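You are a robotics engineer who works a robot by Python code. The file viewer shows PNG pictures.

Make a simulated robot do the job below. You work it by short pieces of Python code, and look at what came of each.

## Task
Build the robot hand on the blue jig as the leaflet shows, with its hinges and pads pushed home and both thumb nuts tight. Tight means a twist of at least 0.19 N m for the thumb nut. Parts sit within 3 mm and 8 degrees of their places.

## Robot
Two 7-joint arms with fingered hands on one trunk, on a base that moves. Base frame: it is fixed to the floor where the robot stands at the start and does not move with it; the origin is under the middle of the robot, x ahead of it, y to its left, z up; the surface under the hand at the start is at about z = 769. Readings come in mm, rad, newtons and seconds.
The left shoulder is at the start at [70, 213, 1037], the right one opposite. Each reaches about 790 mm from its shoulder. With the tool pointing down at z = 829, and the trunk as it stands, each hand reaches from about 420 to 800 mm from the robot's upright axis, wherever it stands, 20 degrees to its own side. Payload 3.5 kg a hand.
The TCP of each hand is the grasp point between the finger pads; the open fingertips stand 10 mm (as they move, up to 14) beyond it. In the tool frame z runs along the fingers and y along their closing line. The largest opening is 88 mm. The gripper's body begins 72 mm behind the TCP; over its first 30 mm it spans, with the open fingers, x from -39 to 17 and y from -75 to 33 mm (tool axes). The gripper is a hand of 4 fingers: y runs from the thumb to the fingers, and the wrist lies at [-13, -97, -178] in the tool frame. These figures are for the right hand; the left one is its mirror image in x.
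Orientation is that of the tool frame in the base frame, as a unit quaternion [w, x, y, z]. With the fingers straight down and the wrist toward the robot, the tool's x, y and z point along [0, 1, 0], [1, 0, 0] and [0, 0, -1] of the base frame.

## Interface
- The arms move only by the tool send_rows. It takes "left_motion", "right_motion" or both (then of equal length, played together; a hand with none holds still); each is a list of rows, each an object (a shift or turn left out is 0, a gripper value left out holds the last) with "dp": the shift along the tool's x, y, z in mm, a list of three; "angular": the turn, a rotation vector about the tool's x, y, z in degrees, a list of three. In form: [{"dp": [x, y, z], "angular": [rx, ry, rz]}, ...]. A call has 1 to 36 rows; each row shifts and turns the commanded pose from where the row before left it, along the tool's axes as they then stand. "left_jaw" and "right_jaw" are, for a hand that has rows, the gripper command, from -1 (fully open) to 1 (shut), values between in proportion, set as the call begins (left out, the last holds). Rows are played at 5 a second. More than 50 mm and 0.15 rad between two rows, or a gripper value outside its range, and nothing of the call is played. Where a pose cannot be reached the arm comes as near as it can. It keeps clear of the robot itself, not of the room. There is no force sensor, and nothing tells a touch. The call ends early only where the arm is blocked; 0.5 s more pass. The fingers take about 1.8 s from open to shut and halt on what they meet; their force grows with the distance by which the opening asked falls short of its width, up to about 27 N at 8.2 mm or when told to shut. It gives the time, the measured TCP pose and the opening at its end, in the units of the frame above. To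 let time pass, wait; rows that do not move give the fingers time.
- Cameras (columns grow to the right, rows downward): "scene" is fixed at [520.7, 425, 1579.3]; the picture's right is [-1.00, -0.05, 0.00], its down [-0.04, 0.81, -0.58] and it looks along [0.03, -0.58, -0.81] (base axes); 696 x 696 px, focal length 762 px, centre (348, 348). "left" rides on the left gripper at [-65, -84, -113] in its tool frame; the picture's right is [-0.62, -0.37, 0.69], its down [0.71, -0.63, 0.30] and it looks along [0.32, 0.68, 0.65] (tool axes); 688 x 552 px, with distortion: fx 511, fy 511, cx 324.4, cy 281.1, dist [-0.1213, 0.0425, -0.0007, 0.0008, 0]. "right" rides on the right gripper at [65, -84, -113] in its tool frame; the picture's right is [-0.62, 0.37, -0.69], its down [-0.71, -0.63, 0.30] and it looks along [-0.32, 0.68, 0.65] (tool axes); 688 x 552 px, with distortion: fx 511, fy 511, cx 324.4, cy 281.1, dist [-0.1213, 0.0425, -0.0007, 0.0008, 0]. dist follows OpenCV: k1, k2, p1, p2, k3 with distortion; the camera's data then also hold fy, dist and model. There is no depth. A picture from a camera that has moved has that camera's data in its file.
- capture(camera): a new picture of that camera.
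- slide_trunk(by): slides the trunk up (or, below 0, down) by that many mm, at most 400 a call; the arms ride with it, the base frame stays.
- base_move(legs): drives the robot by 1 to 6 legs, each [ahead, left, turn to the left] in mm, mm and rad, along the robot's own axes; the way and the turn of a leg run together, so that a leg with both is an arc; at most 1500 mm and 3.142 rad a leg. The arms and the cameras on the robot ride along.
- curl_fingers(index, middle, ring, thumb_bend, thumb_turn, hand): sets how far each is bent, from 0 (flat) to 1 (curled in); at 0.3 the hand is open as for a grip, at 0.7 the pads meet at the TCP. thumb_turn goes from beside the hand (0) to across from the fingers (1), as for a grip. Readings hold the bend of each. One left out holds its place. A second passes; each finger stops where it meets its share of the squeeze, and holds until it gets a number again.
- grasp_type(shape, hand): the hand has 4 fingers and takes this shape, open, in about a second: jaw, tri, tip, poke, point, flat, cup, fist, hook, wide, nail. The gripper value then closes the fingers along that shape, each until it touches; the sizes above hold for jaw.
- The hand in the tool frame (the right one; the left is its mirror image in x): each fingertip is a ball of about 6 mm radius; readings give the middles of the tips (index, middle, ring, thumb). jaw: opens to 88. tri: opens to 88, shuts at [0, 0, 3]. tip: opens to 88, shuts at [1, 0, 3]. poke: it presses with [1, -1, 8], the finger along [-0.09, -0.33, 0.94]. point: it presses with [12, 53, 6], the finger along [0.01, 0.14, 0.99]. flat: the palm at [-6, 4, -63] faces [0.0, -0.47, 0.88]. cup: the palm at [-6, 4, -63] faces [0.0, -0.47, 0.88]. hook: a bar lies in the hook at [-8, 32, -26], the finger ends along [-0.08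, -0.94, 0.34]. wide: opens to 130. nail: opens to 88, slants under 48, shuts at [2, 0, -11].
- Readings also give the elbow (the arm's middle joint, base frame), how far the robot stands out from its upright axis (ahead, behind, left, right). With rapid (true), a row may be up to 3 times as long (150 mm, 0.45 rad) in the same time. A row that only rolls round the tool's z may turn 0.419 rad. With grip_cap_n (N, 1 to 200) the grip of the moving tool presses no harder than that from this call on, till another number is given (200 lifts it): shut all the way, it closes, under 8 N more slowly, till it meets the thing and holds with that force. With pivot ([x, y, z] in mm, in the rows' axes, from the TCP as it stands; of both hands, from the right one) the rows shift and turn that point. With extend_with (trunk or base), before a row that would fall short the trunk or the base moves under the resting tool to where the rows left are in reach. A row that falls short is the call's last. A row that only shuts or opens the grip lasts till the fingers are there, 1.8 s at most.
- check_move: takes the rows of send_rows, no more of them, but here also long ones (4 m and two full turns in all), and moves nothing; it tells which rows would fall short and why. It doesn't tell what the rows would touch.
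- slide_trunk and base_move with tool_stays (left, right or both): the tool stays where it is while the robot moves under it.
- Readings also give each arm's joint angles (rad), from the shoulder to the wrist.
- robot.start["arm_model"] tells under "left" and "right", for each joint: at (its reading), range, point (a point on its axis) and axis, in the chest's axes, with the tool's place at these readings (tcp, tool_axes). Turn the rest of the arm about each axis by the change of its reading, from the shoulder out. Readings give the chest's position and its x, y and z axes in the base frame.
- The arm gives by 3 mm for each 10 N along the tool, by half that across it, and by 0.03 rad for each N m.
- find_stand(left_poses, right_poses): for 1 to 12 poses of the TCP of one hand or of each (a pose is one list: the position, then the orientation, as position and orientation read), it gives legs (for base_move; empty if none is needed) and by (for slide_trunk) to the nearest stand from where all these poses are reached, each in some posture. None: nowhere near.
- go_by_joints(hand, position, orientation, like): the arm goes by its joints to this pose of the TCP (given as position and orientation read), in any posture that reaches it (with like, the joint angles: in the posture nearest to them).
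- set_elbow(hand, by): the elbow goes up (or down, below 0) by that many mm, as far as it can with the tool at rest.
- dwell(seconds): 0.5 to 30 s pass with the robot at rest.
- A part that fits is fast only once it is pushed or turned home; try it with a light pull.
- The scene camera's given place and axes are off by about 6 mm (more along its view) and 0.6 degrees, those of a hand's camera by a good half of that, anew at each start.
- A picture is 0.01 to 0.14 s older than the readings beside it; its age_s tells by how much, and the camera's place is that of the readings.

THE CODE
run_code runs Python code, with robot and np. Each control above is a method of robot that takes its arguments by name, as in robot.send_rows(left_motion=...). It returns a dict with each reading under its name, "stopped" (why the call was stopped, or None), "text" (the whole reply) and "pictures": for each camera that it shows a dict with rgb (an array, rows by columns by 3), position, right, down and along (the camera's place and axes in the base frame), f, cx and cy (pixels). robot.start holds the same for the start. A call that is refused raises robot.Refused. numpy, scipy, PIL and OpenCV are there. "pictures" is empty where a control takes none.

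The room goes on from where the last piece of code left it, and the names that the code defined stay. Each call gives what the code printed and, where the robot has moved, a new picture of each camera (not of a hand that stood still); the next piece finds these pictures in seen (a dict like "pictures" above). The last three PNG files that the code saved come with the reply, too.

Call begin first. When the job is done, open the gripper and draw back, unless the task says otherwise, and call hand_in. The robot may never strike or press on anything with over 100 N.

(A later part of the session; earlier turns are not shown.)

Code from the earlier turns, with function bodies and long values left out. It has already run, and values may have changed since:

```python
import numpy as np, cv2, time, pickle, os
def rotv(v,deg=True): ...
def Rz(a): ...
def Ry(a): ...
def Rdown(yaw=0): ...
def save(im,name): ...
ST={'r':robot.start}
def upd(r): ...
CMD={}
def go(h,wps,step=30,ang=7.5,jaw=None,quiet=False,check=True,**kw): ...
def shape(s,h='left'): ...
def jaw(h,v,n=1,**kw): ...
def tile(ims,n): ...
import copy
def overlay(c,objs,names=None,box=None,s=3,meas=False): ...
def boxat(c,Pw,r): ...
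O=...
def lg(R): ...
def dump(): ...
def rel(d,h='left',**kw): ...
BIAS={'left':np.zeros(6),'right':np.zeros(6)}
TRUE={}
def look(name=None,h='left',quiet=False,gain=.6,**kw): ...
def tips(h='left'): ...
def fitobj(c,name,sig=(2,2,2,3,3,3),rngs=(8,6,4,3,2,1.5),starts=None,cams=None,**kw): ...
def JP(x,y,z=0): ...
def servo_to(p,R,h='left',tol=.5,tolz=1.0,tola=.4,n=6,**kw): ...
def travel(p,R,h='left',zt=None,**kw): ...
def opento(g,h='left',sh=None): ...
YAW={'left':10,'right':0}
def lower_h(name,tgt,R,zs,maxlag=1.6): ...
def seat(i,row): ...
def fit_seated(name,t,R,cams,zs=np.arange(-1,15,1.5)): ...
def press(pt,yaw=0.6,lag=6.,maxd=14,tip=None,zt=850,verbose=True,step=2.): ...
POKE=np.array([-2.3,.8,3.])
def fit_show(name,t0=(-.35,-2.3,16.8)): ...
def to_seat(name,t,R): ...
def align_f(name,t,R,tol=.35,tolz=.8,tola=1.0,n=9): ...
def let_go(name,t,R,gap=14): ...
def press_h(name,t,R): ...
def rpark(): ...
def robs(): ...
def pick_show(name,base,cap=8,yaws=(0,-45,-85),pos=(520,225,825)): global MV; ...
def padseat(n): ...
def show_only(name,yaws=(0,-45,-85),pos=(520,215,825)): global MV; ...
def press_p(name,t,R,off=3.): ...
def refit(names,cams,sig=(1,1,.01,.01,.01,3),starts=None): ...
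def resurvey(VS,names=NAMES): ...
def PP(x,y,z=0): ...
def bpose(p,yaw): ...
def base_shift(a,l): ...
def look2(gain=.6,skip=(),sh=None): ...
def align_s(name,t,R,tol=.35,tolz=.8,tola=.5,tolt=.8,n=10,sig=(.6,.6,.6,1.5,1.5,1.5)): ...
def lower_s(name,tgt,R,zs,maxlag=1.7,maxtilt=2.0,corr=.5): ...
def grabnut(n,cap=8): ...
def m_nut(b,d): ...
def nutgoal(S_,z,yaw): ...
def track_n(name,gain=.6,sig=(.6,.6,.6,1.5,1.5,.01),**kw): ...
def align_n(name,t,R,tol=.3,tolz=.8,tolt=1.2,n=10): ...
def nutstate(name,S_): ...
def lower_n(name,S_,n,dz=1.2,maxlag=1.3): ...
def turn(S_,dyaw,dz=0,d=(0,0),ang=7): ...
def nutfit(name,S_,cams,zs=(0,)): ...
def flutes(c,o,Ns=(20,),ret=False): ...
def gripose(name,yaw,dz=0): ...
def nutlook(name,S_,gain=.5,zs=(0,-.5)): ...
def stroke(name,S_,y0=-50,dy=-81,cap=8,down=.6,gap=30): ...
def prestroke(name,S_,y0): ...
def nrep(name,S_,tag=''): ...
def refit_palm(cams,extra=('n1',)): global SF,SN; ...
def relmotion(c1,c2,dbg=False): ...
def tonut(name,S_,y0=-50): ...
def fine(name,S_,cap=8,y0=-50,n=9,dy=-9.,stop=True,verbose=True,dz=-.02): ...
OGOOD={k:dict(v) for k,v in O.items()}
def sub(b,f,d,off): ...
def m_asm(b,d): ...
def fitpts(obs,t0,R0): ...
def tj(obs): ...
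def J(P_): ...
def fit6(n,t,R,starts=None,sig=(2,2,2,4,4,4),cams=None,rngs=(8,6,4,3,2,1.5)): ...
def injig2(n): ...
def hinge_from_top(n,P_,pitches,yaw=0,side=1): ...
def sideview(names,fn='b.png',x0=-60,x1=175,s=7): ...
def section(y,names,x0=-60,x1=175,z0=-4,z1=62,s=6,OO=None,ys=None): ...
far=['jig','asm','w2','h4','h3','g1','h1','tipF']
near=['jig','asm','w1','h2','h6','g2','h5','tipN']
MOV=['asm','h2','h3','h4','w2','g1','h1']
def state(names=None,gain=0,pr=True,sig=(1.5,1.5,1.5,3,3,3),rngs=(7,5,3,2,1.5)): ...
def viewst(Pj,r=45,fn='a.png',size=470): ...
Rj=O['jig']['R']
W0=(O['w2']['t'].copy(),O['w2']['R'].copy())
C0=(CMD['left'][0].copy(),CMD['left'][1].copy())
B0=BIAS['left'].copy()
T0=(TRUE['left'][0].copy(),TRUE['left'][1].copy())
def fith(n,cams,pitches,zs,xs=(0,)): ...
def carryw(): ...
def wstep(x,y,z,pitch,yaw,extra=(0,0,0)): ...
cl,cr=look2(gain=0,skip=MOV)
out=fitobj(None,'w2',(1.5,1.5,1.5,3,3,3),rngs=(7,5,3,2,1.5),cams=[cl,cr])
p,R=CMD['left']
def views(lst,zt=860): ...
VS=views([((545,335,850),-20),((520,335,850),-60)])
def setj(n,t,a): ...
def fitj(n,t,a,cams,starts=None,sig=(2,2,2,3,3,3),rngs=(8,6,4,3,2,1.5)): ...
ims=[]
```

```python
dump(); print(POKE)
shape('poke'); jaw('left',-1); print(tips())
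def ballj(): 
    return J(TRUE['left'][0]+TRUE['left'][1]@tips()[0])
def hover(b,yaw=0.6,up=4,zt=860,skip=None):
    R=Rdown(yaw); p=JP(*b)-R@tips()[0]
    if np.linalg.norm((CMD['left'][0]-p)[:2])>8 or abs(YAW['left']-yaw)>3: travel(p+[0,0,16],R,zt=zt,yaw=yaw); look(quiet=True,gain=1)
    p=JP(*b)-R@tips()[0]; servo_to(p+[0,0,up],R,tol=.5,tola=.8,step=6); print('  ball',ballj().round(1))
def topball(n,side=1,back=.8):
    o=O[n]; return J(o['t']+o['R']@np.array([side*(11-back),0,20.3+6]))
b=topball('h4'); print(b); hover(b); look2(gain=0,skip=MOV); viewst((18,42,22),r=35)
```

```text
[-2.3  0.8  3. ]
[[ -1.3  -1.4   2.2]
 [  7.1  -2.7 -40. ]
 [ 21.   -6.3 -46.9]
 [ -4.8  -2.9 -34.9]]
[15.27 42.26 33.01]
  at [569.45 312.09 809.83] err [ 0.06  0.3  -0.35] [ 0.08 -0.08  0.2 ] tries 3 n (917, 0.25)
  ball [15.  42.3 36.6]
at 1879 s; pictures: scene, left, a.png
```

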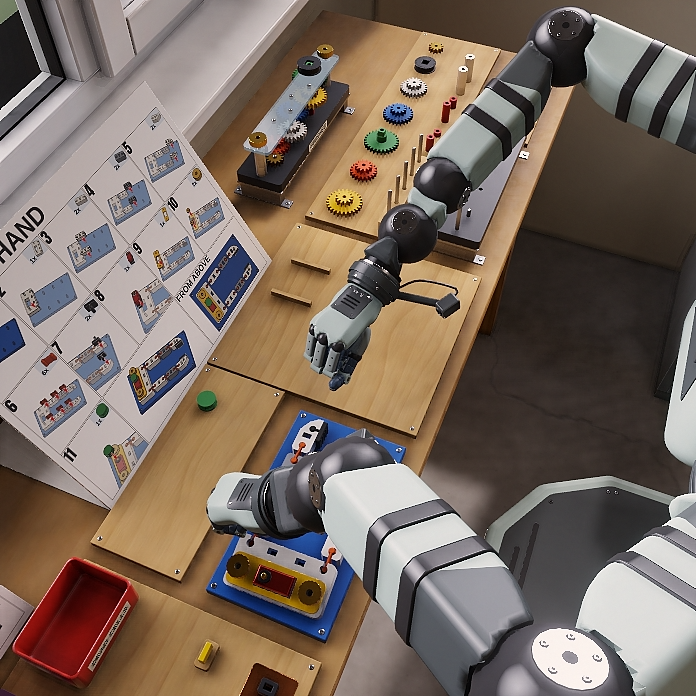

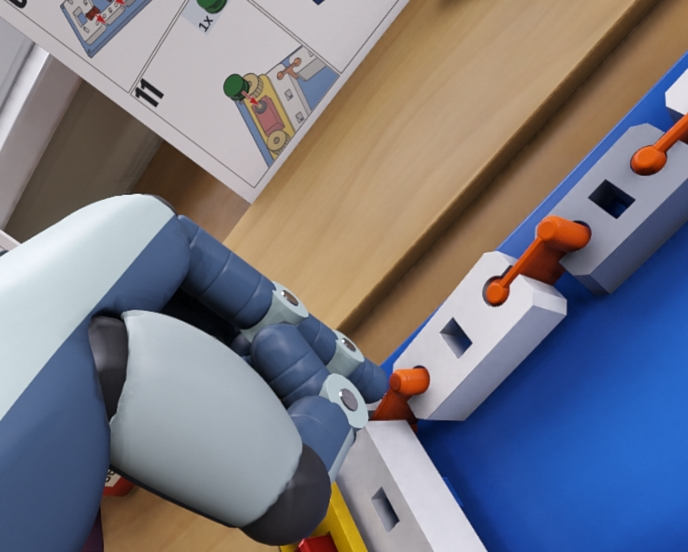

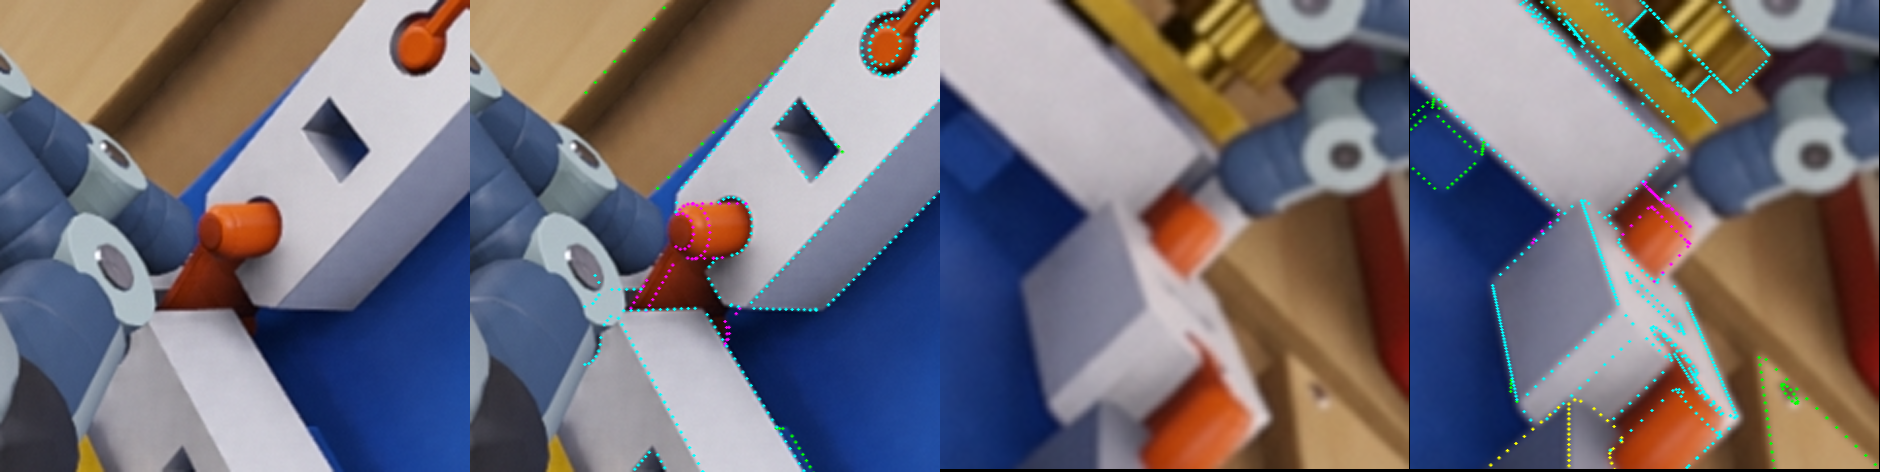

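```python
def drag(path,lagmax=4.,latmax=3.,names=('w2',),dwell=0):
    b=BIAS['left'][:3].copy(); T=tips()[0].copy(); R=TRUE['left'][1].copy()
    for q in path:
        p=JP(*q)-R@T; go('left',(p-b,CMD['left'][1]),quiet=True,check=False,step=1.5)
        if dwell: upd(robot.dwell(seconds=dwell))
        cl,cr=look2(gain=0,skip=MOV); e=Rj.T@(TRUE['left'][0]-CMD['left'][0]-b); bj=ballj(); s=''
        for n in names:
            out=fitobj(None,n,(1.5,1.5,1.5,3,3,3),rngs=(7,5,3,2,1.5),cams=[cl,cr]); t_,a=injig2(n); s+=' | %s %s %s %s'%(n,t_.round(1),a.round(1),out['score'])
        print('  goal',np.round(q,1),'ball',bj.round(1),'arm',e.round(1),s)
        if e[2]>lagmax or np.hypot(*(bj-q)[:2])>latmax: print('  stop'); return False
    return True
y=42.2
drag([(15.6,y,33),(16.3,y,31.5),(17.2,y,30.2),(18.4,y,29)],names=('w2','h4')); viewst((18,42,22),r=35)
```

```text
goal [15.6 42.2 33. ] ball [16.2 41.8 32. ] arm [ 0.6 -0.4 -1. ]  | w2 [41.3 42.4  4.4] [-0.2 -8.5  0. ] (388, 494) | h4 [12.7 41.2  5.6] [ -1.1 -16.4   6.6] (20, 66)
  goal [16.3 42.2 31.5] ball [16.9 42.5 31. ] arm [ 0.6  0.3 -0.5]  | w2 [41.3 42.5  4.3] [-0.2 -8.5 -0. ] (376, 495) | h4 [12.7 41.2  5.7] [ -1.4 -16.3   6.3] (11, 54)
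  goal [17.2 42.2 30.2] ball [18.1 42.1 29.4] arm [ 0.9 -0.1 -0.8]  | w2 [41.3 42.3  4.3] [-0.1 -8.4  0. ] (375, 493) | h4 [12.7 41.   5.6] [ -1.1 -15.9   6.2] (11, 48)
  goal [18.4 42.2 29. ] ball [18.8 41.9 27.6] arm [ 0.5 -0.3 -1.4]  | w2 [41.3 42.2  3.7] [-0.1 -7.8  0. ] (374, 479) | h4 [13.  40.9  5.8] [ -1.2 -15.6   6.6] (8, 39)
at 1885 s; pictures: scene, left, a.png
```

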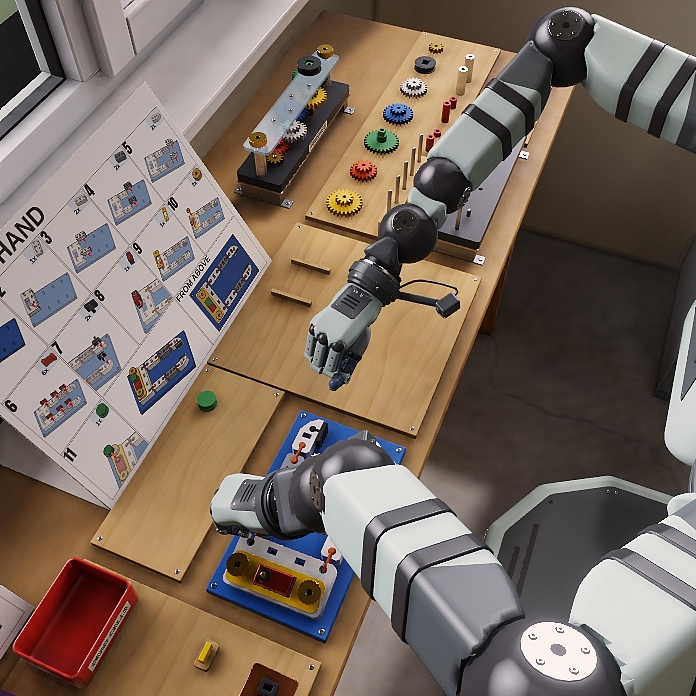

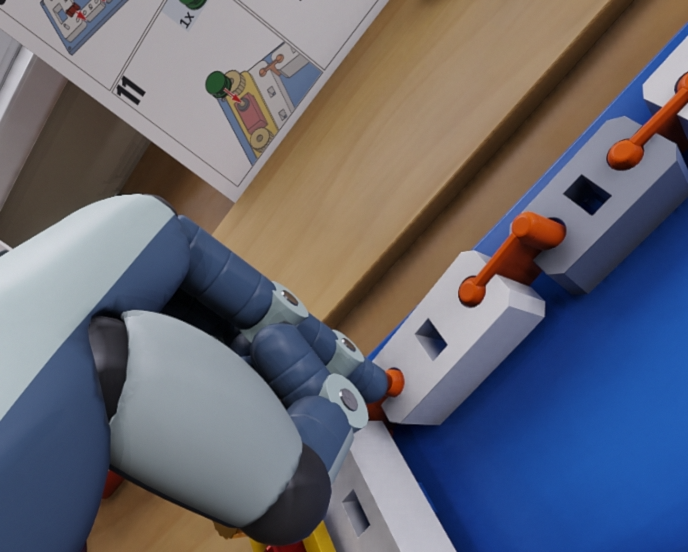

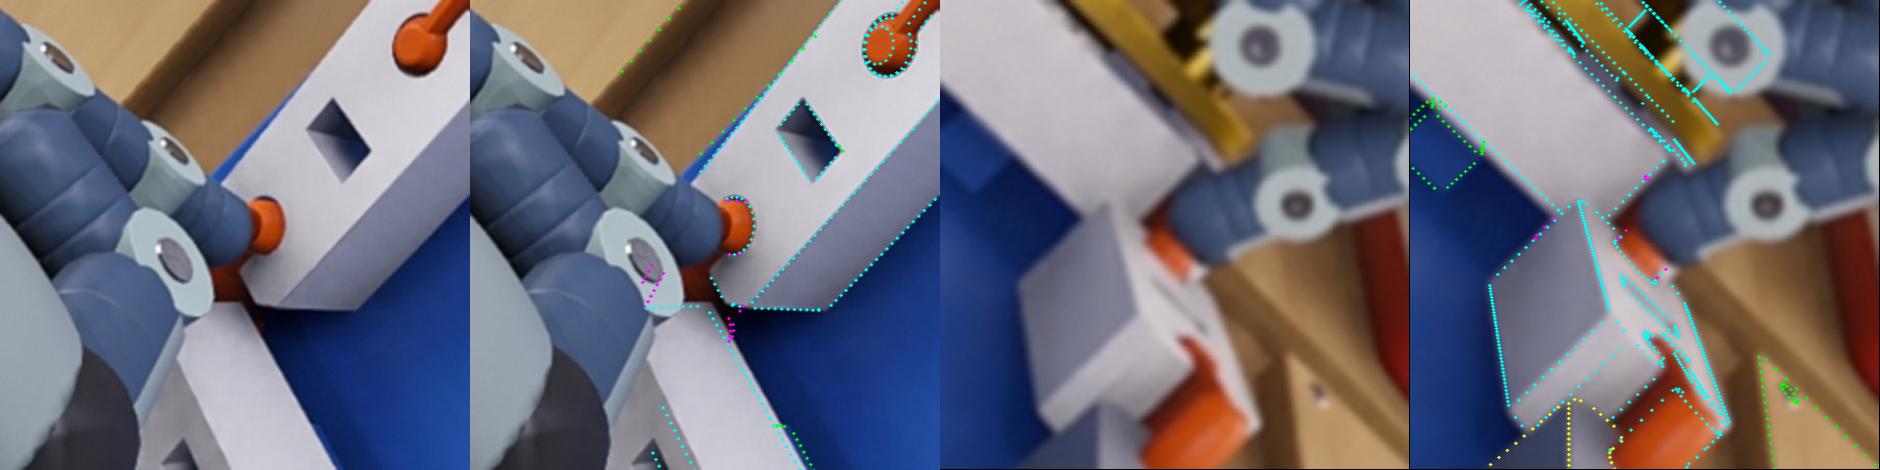

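```python
BIAS['left'][:3]=TRUE['left'][0]-CMD['left'][0]
drag([(20,y,26.8),(21,y,25.8),(21.6,y,24.6),(21.8,y,23.4)],lagmax=2.5); viewst((18,42,22),r=35)
```

```text
goal [20.  42.2 26.8] ball [19.6 46.1 24.8] arm [-0.   0.5 -0.6]  | w2 [41.5 42.4  3.2] [-0.1 -6.8 -0.2] (347, 460)
  stop
at 1885 s; pictures: scene, a.png
```

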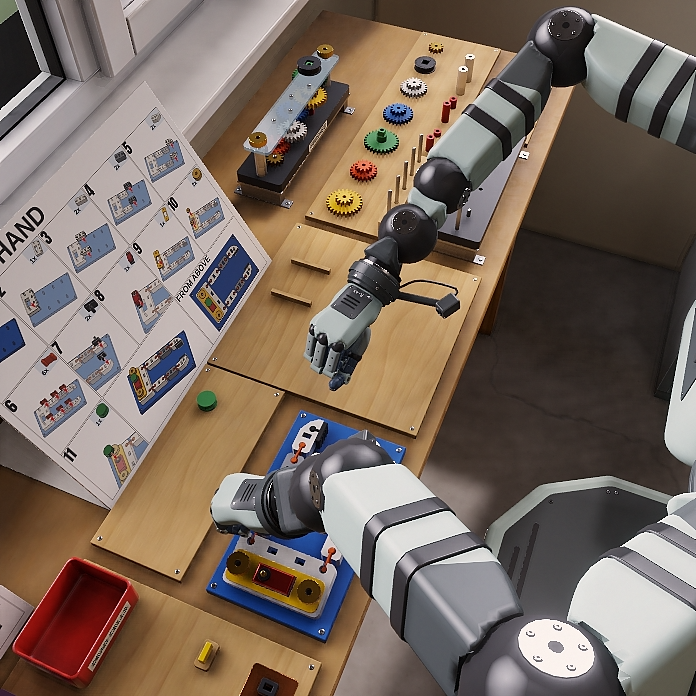

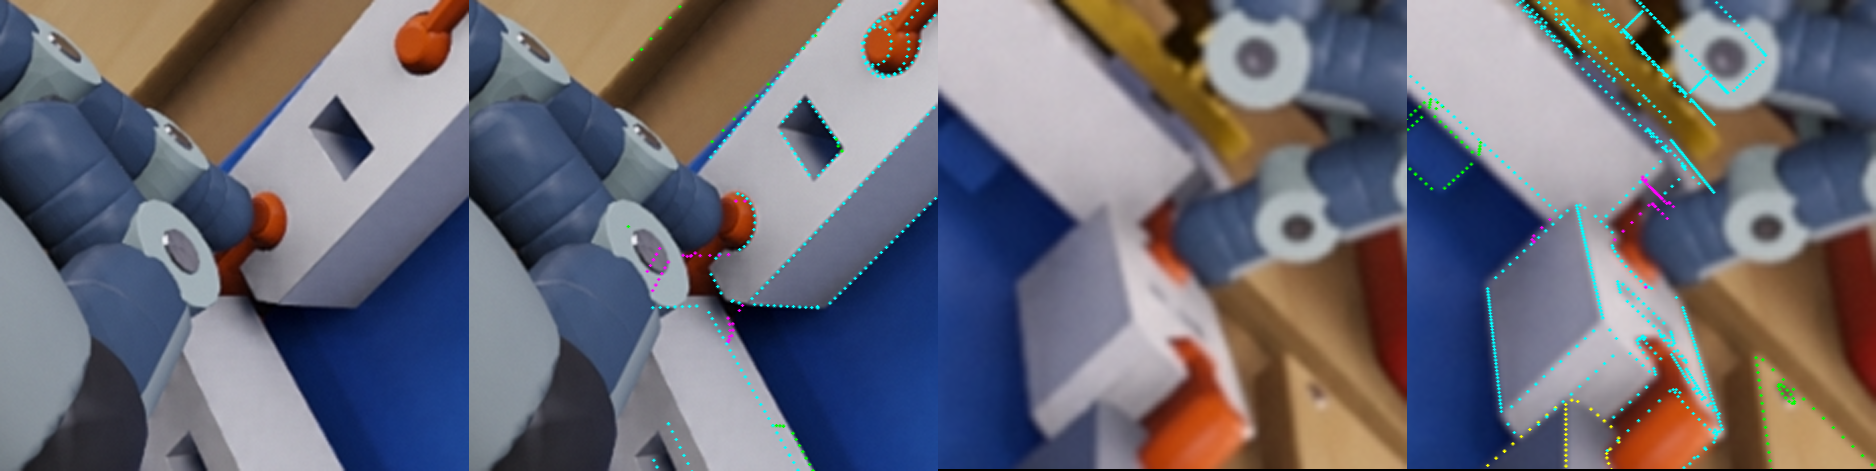

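```python
rel((0,0,14),step=4); print(tips()[0]); rel((0,0,25),step=10)
VS=views([((545,335,850),-20)])
def refit_all(VS):
    t,a=injig2('asm'); fitj('asm',t,a,VS,[(0,0,-z,0,z*1.22,0) for z in np.arange(0,t[2]+.5,1.5)])
    t,a=injig2('w2'); fitj('w2',t,a,VS,[(0,0,-z,0,z*2.1,0) for z in np.arange(0,t[2]+.5,1.)],sig=(1,1,1,2,2,2),rngs=(5,3,2,1.5))
    for n in ['g1','w1','tipF']:
        t,a=injig2(n); fitj(n,t,a,VS,sig=(1,1,1,2,2,2),rngs=(4,3,2,1.5))
    for n,x,y in (('h4',12.2,42),('h3',70.5,42),('h2',12.2,-42)):
        t,a=injig2(n); fitj(n,(x,y,0),(0,0,0),VS,[(-.1*p,0,z,0,p,0) for z in np.arange(0,t[2]+1.1,1.5) for p in np.arange(0,a[1]-3,-4) if z>=-p*.19-1],rngs=(4,3,2,1.5),sig=(1,1,1.5,2,3,3))
def showall(VS,Pj=(35,10,15),r=80):
    ims=[]
    for c in VS[:2]:
        b=boxat(c,JP(*Pj),r); ims.append(overlay(c,O,None,b,900/(b[2]-b[0])))
    save(tile(ims,2),'a.png'); save(np.vstack([section(42,far,z1=45),section(14,far,z1=30),section(-42,near,z1=45)]),'b.png')
refit_all(VS); showall(VS)
```

```text
[-2.2  0.5  3.6]
[544.96 333.81 851.01] (739, 0.16) [0.09 0.18 0.17]
  asm  [[0.05, -0.27, 9.08], [0.11, -11.22, 0.65]] (995, 2055)
  w2   [[40.82, 42.11, 0.87], [-1.32, -0.83, -0.18]] (372, 423)
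  g1   [[94.37, 41.96, 0.23], [-0.02, -0.01, 0.45]] (328, 449)
  w1   [[41.32, -41.74, 0.16], [0.31, 0.09, -0.12]] (193, 264)
  tipF [[142.94, 42.35, 0.21], [0.13, 0.17, 1.45]] (319, 385)
  h4   [[12.17, 42.42, -0.01], [0.5, -0.59, 1.03]] (49, 141)
  h3   [[70.84, 42.27, -0.29], [1.45, -0.09, -0.86]] (73, 176)
  h2   [[11.7, -41.78, -0.58], [-0.25, 0.22, 2.41]] (44, 132)
at 1889 s; pictures: scene, left, a.png, b.png
```

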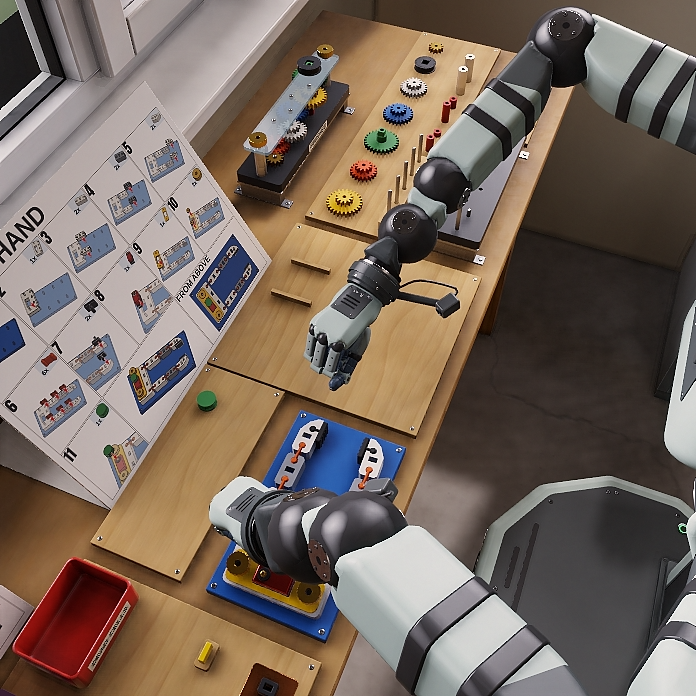

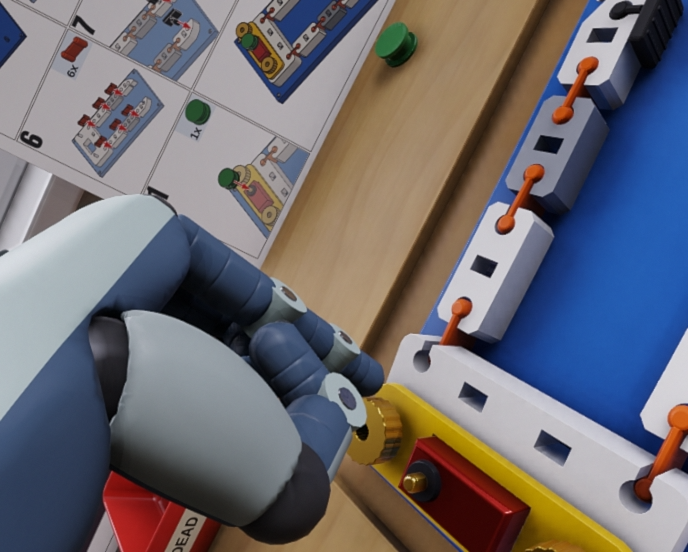

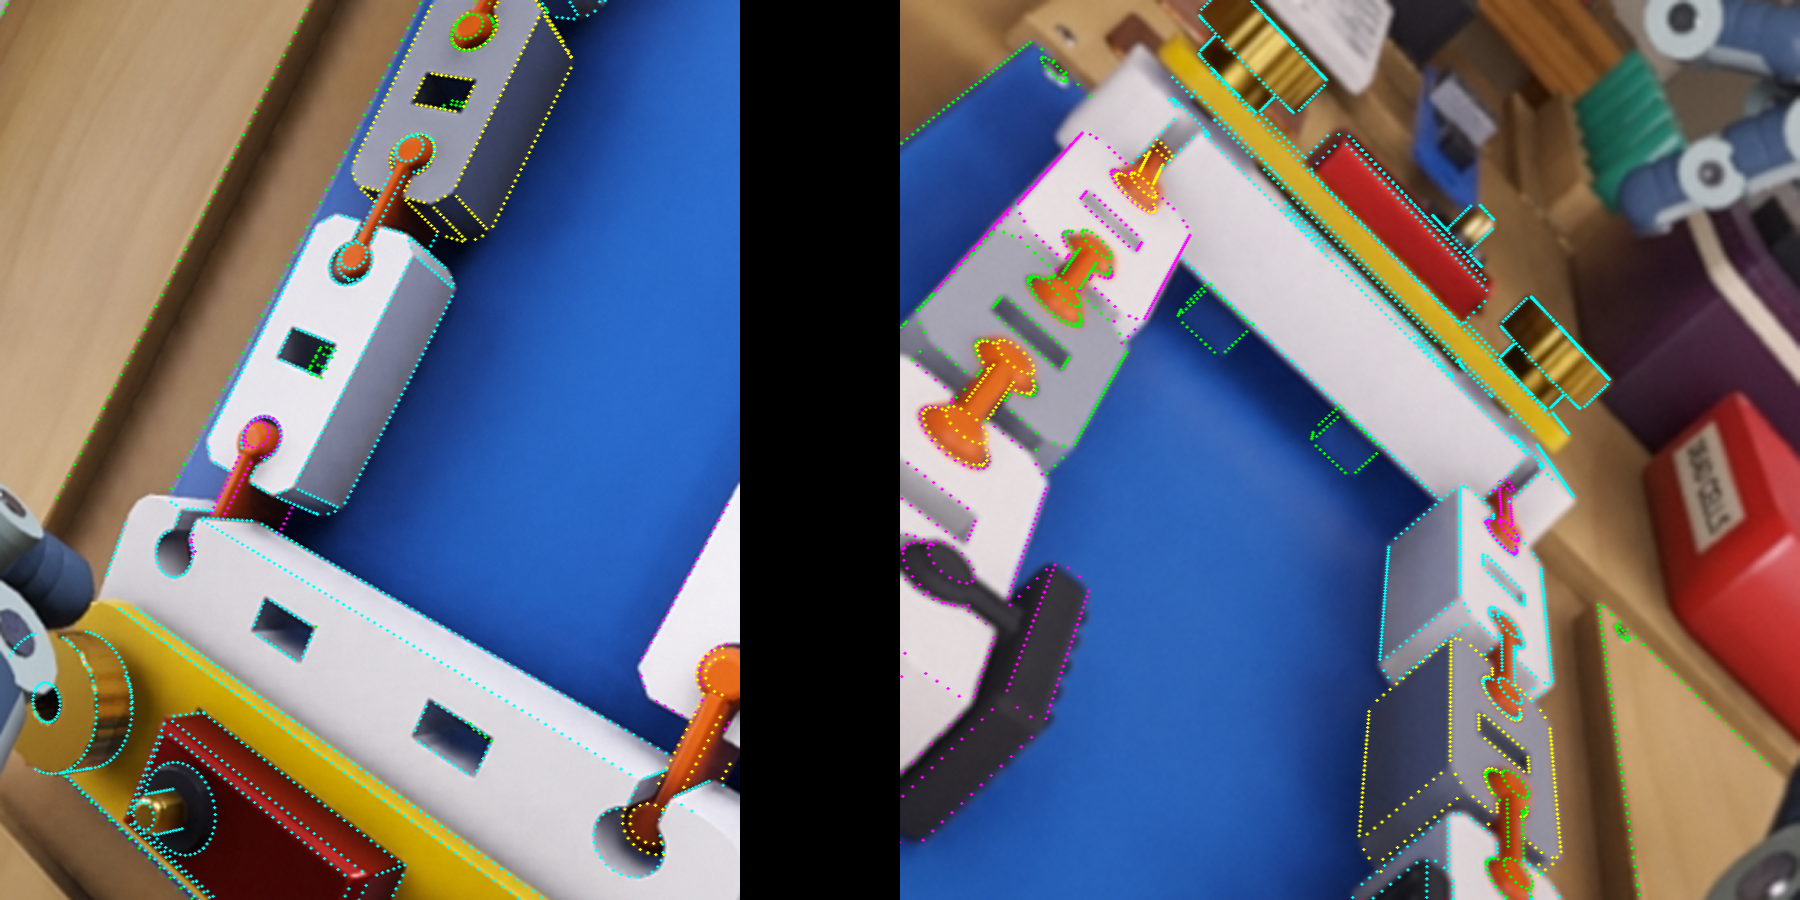

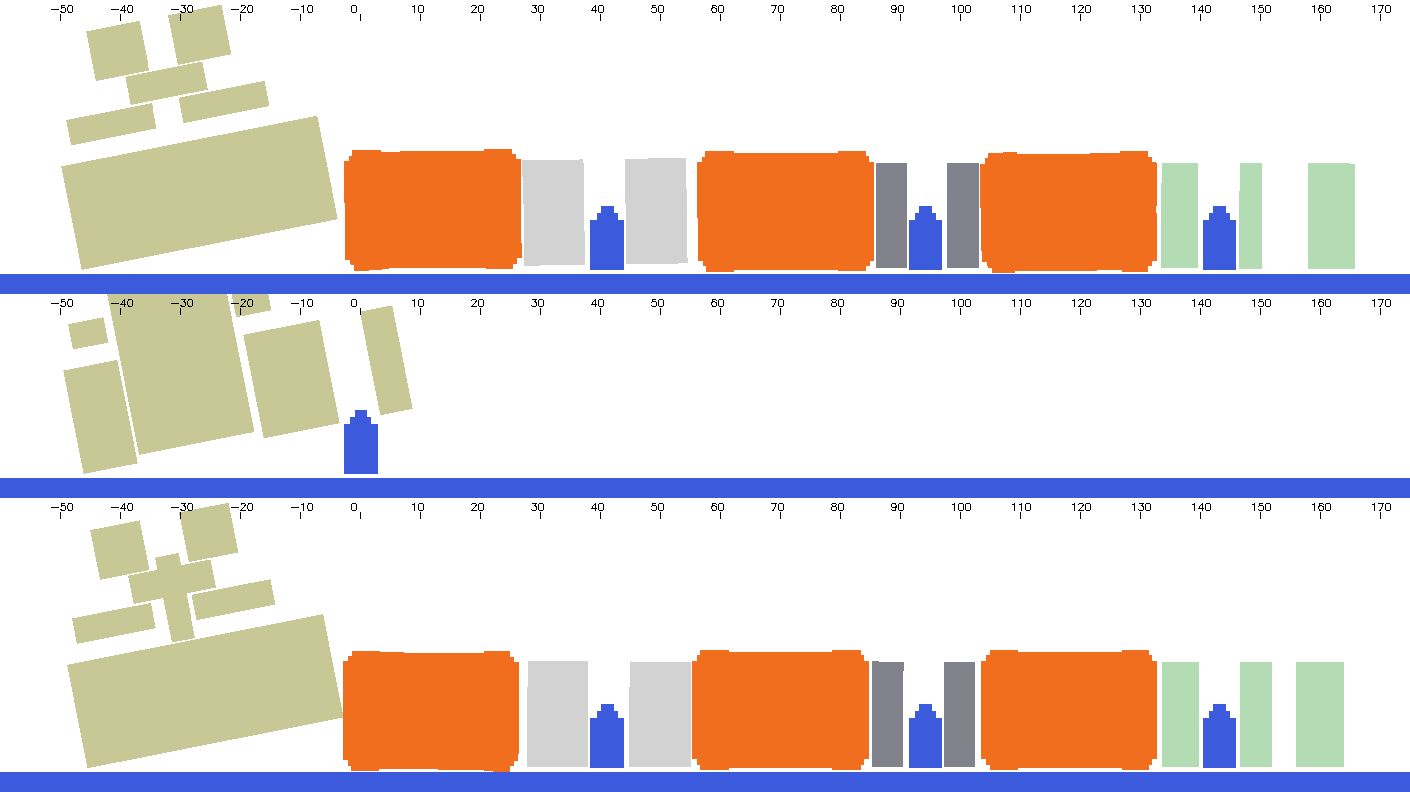

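```python
o=O['asm']; b=J(o['t']+o['R']@np.array([0.5,0,23.8])); print(b)
hover(b,yaw=-75); 
def ballfor(th): 
    th=np.radians(th); return (0.5*np.cos(th)-23.8*np.sin(th),b[1],47*np.sin(th)+0.5*np.sin(th)+23.8*np.cos(th))
BIAS['left'][:3]=TRUE['left'][0]-CMD['left'][0]
drag([ballfor(t) for t in (11,9.5,8,6.5)],lagmax=3,latmax=4,names=('asm',)); viewst((0,0,18),r=60)
```

```text
[-4.09 -0.34 32.52]
  at [524.57 327.86 811.94] err [-0.42  0.06  0.24] [-0.05  0.11 -0.01] tries 3 n (2480, 0.26)
  ball [-4.2 -0.8 36.8]
  goal [-4.1 -0.3 32.4] ball [-3.3 -0.8 33. ] arm [ 0.7 -0.4  0.6]  | asm [ 0.  -0.3  8.7] [  0.1 -10.3   0.9] (1046, 1904)
  goal [-3.4 -0.3 31.3] ball [-2.9  0.  32.1] arm [0.6 0.4 0.7]  | asm [ 0.3 -1.1  8.8] [-1.  -9.4  0.2] (271, 1886)
  goal [-2.8 -0.3 30.2] ball [-2.5  0.7 31.1] arm [0.4 1.  0.9]  | asm [ 0.5 -1.2  9.2] [-1.3 -9.8  0.1] (283, 1873)
  goal [-2.2 -0.3 29. ] ball [-2.4 -0.4 29.6] arm [-0.2 -0.1  0.5]  | asm [ 0.6 -1.4  8.6] [-2.3 -9.8  0. ] (321, 1852)
at 1896 s; pictures: scene, left, a.png
```

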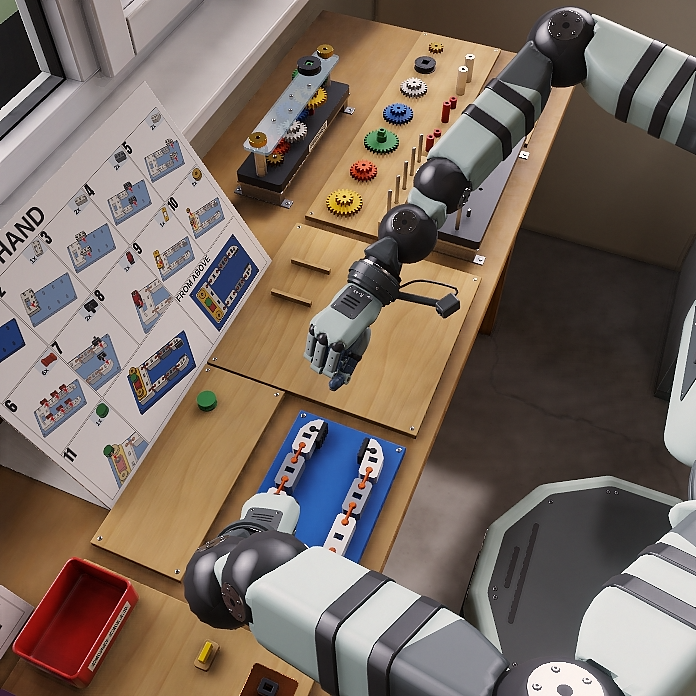

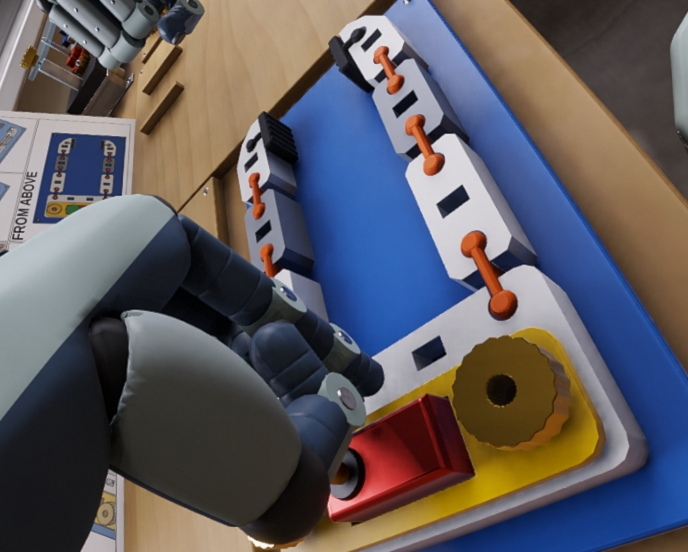

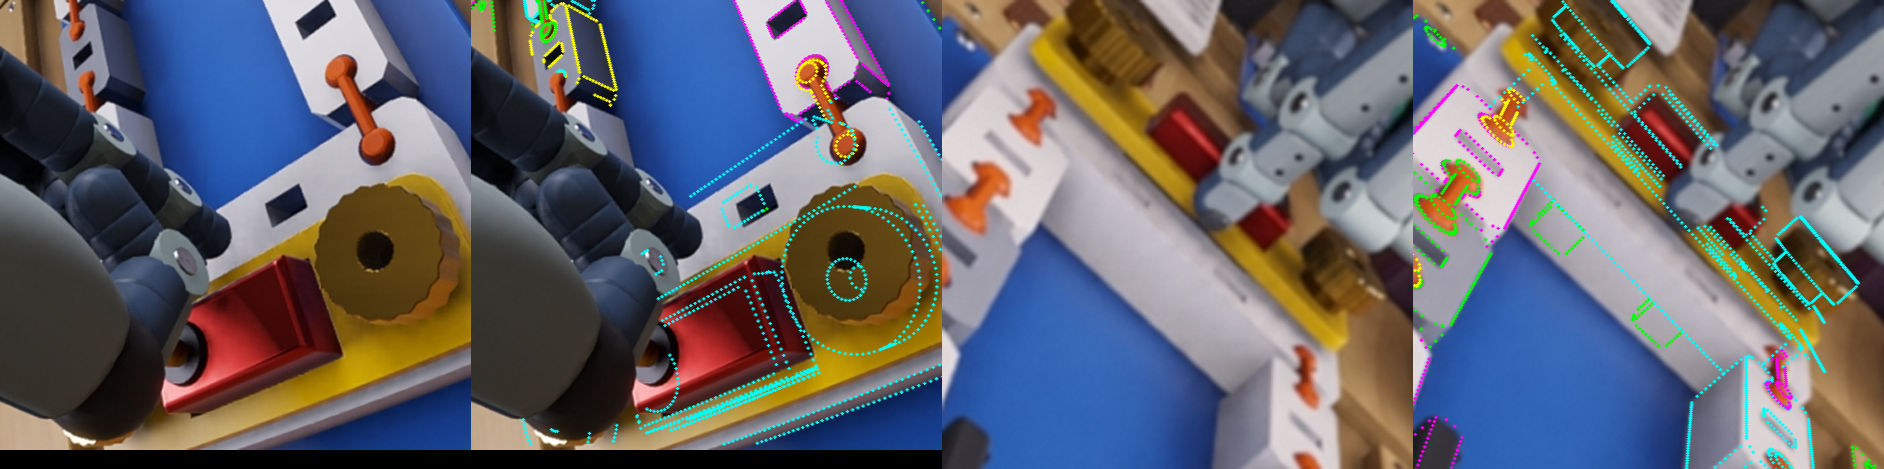

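```python
rel((0,0,20),step=6); rel((0,0,25),step=12)
print(OGOOD.keys() if isinstance(OGOOD,dict) else OGOOD)
ASM=O.pop('asm')
for k in ['palm','strap','servo','n1','n2']: O[k]=copy.deepcopy(OGOOD[k])
MOV=['palm','strap','servo','n1','n2','h2','h3','h4','w2','g1','h1']
VS=views([((520,335,850),-60),((545,335,850),-20),((520,345,850),-110)])
for n in ['palm','strap','servo','w1','w2','g1','g2','tipF','tipN']:
    t,a=injig2(n); fitj(n,t,a,VS,sig=(1,1,1,2,2,2),rngs=(5,3,2,1.5))
for n in ['n1','n2']:
    t,a=injig2(n); fitj(n,t,a,VS,sig=(1,1,1,1,1,.01),rngs=(4,3,2,1.5))
for n in ['h1','h2','h3','h4','h5','h6','p1','p2']:
    t,a=injig2(n); fitj(n,t,a,VS,sig=(1,1,1,2,2,2),rngs=(3,2,1.5))
ims=[]
for c in VS[:2]:
    b=boxat(c,JP(25,0,15),90); ims.append(overlay(c,O,None,b,900/(b[2]-b[0])))
save(tile(ims,2),'a.png'); dump()
```

```text
dict_keys(['jig', 'palm', 'tipN', 'tipF', 'g1', 'g2', 'w1', 'w2', 'h5', 'h6', 'h4', 'h3', 'h2', 'h1', 'p1', 'p2', 'n1', 'n2', 'spool', 'strap', 'servo', 'trayA', 'trayB'])
[520.5  335.68 850.02] (1723, 0.18) [0.08 0.1  0.1 ]
[545.68 334.39 851.38] (758, 0.14) [0.09 0.17 0.13]
[518.95 345.86 848.96] (1202, 0.19) [0.12 0.1  0.18]
  palm [[0.22, 0.23, 0.32], [-0.0, -0.13, 0.08]] (1129, 1412)
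  strap [[-27.66, 0.02, 20.85], [-0.04, 0.26, 0.1]] (724, 1039)
  servo [[-27.37, 0.44, 1.57], [0.44, 0.17, 0.39]] (528, 1051)
  w1   [[41.37, -41.79, 0.17], [-0.1, 0.01, 0.01]] (667, 787)
  w2   [[40.92, 42.26, 0.2], [-0.07, -0.0, -0.37]] (629, 758)
  g1   [[94.43, 41.98, 0.19], [-0.0, -0.14, 0.41]] (530, 713)
  g2   [[93.88, -42.23, 0.14], [-0.22, -0.05, -0.7]] (511, 637)
  tipF [[142.97, 42.35, 0.21], [0.13, 0.03, 1.37]] (501, 597)
  tipN [[143.15, -41.81, 0.16], [-0.17, -0.03, 3.61]] (493, 606)
  n1   [[-26.8, -40.0, 30.6], [-0.36, -0.02, 89.4]] (272, 559)
  n2   [[-26.99, 40.16, 30.53], [0.07, 0.08, 89.4]] (272, 523)
  h1   [[118.18, 43.27, -0.32], [4.18, -0.43, -1.17]] (133, 289)
  h2   [[11.97, -41.72, -0.49], [0.37, 0.25, 1.82]] (133, 373)
  h3   [[70.63, 42.49, -0.35], [2.39, -0.29, -1.52]] (125, 294)
  h4   [[12.14, 42.47, -0.4], [0.54, -0.19, 1.47]] (97, 242)
  h5   [[118.18, -42.59, -0.48], [0.14, 0.35, -0.56]] (109, 290)
  h6   [[70.39, -41.96, -0.44], [0.07, -0.32, 0.36]] (114, 300)
  p1   [[153.72, -36.81, -0.18], [1.07, -0.31, 92.01]] (118, 380)
  p2   [[153.63, 39.48, -0.34], [-0.66, 0.03, -88.68]] (190, 381)
at 1906 s; pictures: scene, left, a.png
```

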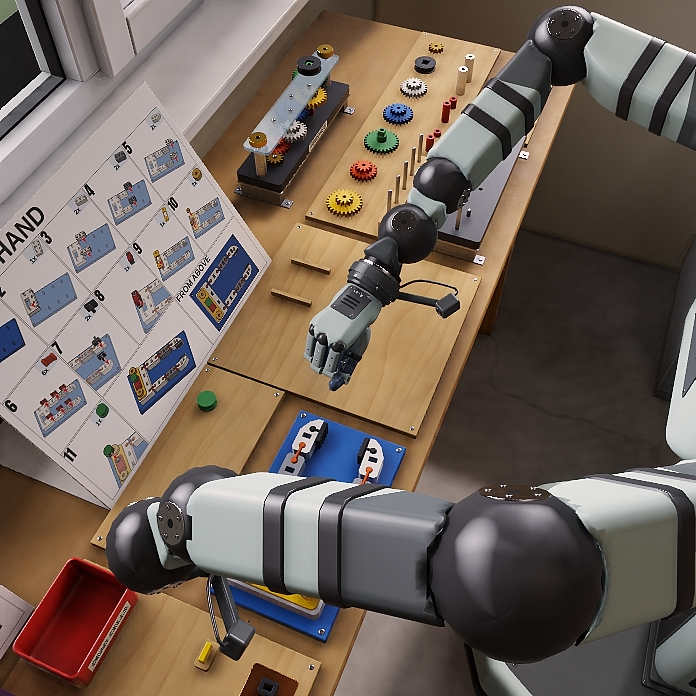

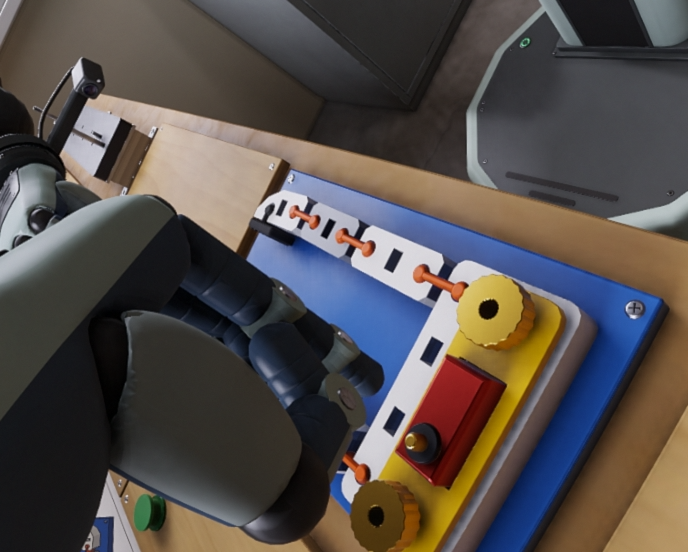

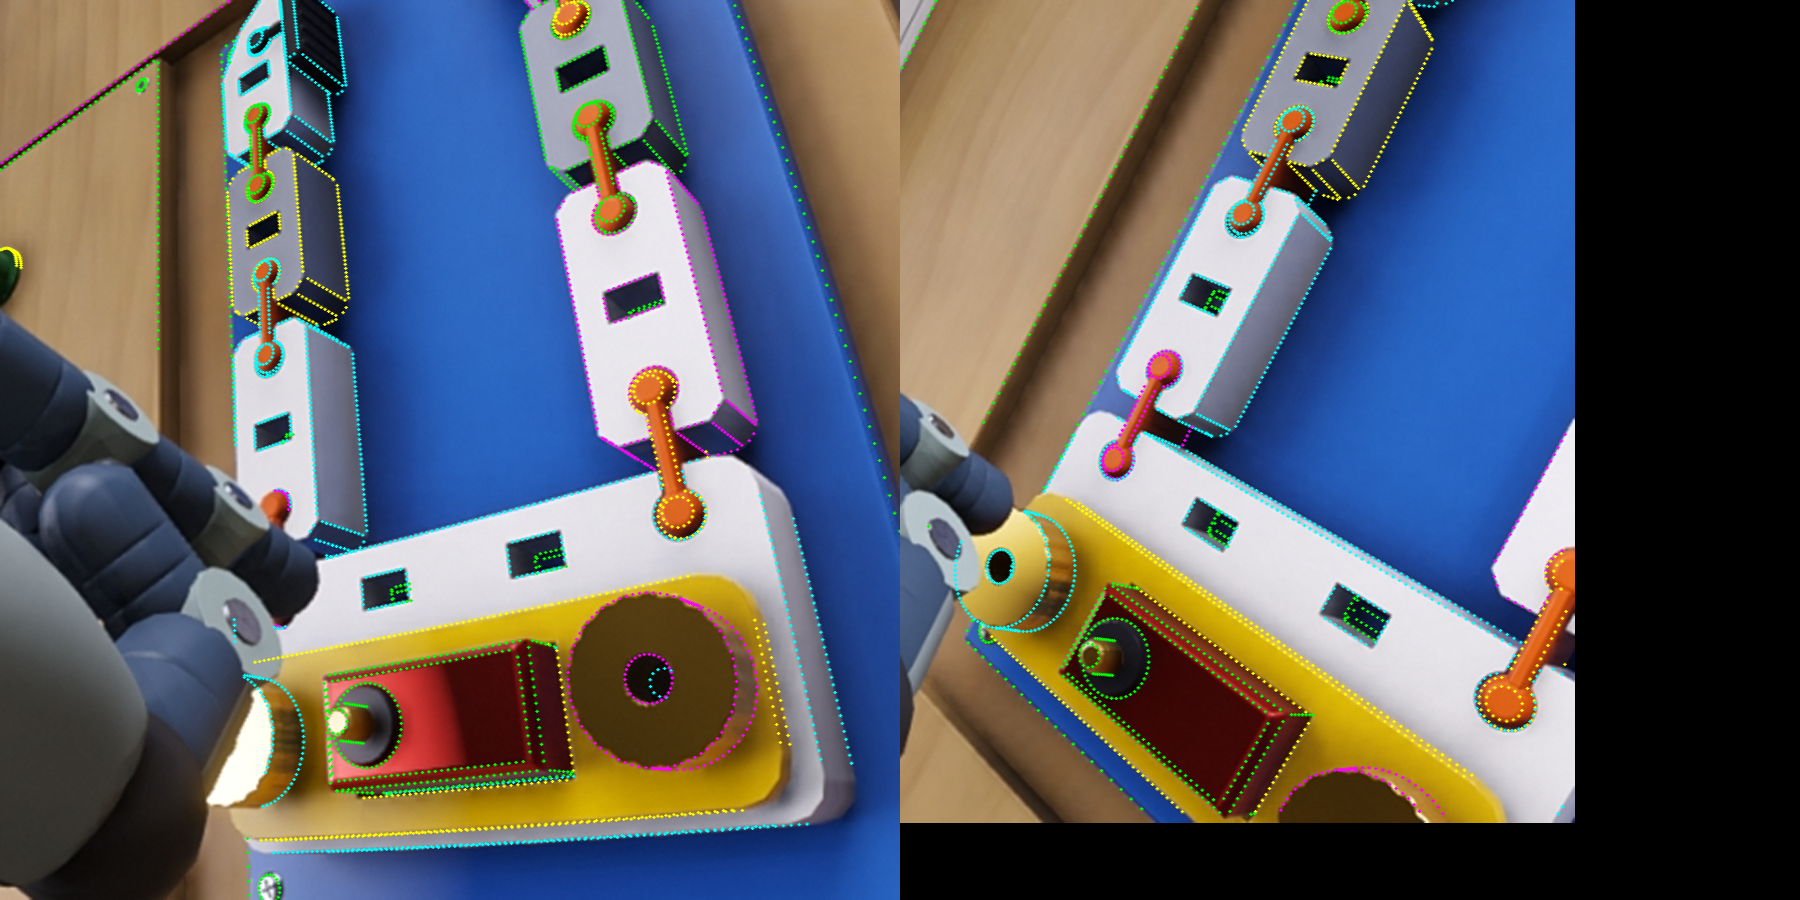

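```python
def htop(n): return O[n]['t']+O[n]['R']@np.array([0,0,20.3])
for n in ['h2','h4','h3']:
    print(n); press(htop(n),yaw=-88,lag=5,tip=tips()[0],zt=850)
    t,a=injig2(n); cl,cr=look2(gain=.6); fitj(n,t,a,[cl,cr],sig=(1,1,1,2,2,2),rngs=(3,2,1.5))
```

```text
h2
  at [483.17 310.57 804.62] err [-0.43 -0.17 -0.37] [-0.31  0.02 -0.12] tries 5 n (1307, 0.19)
   depth 0 arm gives [-0.25  0.61 -0.09] tip-pt [-0.25  0.59  5.91]
   depth 2.0 arm gives [ 0.01 -0.19  1.53] tip-pt [-0.19 -0.3   6.63]
   depth 4.0 arm gives [-0.16 -0.18  3.24] tip-pt [0.33 0.23 6.34]
   depth 6.0 arm gives [-0.21 -1.06  5.09] tip-pt [ 0.29 -0.65  6.18]
  h2   [[12.13, -41.42, -0.57], [0.56, -0.06, 1.8]] (74, 194)
h4
  at [567.76 312.51 804.99] err [-0.43  0.09  0.32] [ 0.3  -0.03  0.32] tries 2 n (2797, 0.26)
   depth 0 arm gives [-0.88 -0.53  0.58] tip-pt [-0.87 -0.53  6.58]
   depth 2.0 arm gives [-0.43 -1.35  2.15] tip-pt [ 0.16 -0.83  6.95]
   depth 4.0 arm gives [-0.26 -1.22  3.99] tip-pt [0.18 0.5  7.29]
   depth 6.0 arm gives [-0.55 -1.29  5.91] tip-pt [-0.11  0.42  7.21]
  h4   [[12.59, 42.52, -0.45], [0.6, -0.63, 0.98]] (73, 195)
h3
  at [568.37 254.   804.46] err [ 0.22 -0.28 -0.05] [-0.21 -0.18 -0.18] tries 5 n (1693, 0.29)
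   depth 0 arm gives [0.85 0.41 0.49] tip-pt [0.85 0.41 6.49]
   depth 2.0 arm gives [ 0.91 -0.47  2.16] tip-pt [1.27 1.14 7.14]
   depth 4.0 arm gives [ 0.51 -1.26  3.76] tip-pt [0.74 1.45 6.14]
   depth 6.0 arm gives [ 0.97 -1.67  5.29] tip-pt [1.2  1.04 5.66]
  h3   [[70.77, 42.34, -0.26], [2.58, -0.22, -1.32]] (79, 194)
at 1934 s; pictures: scene, left
```

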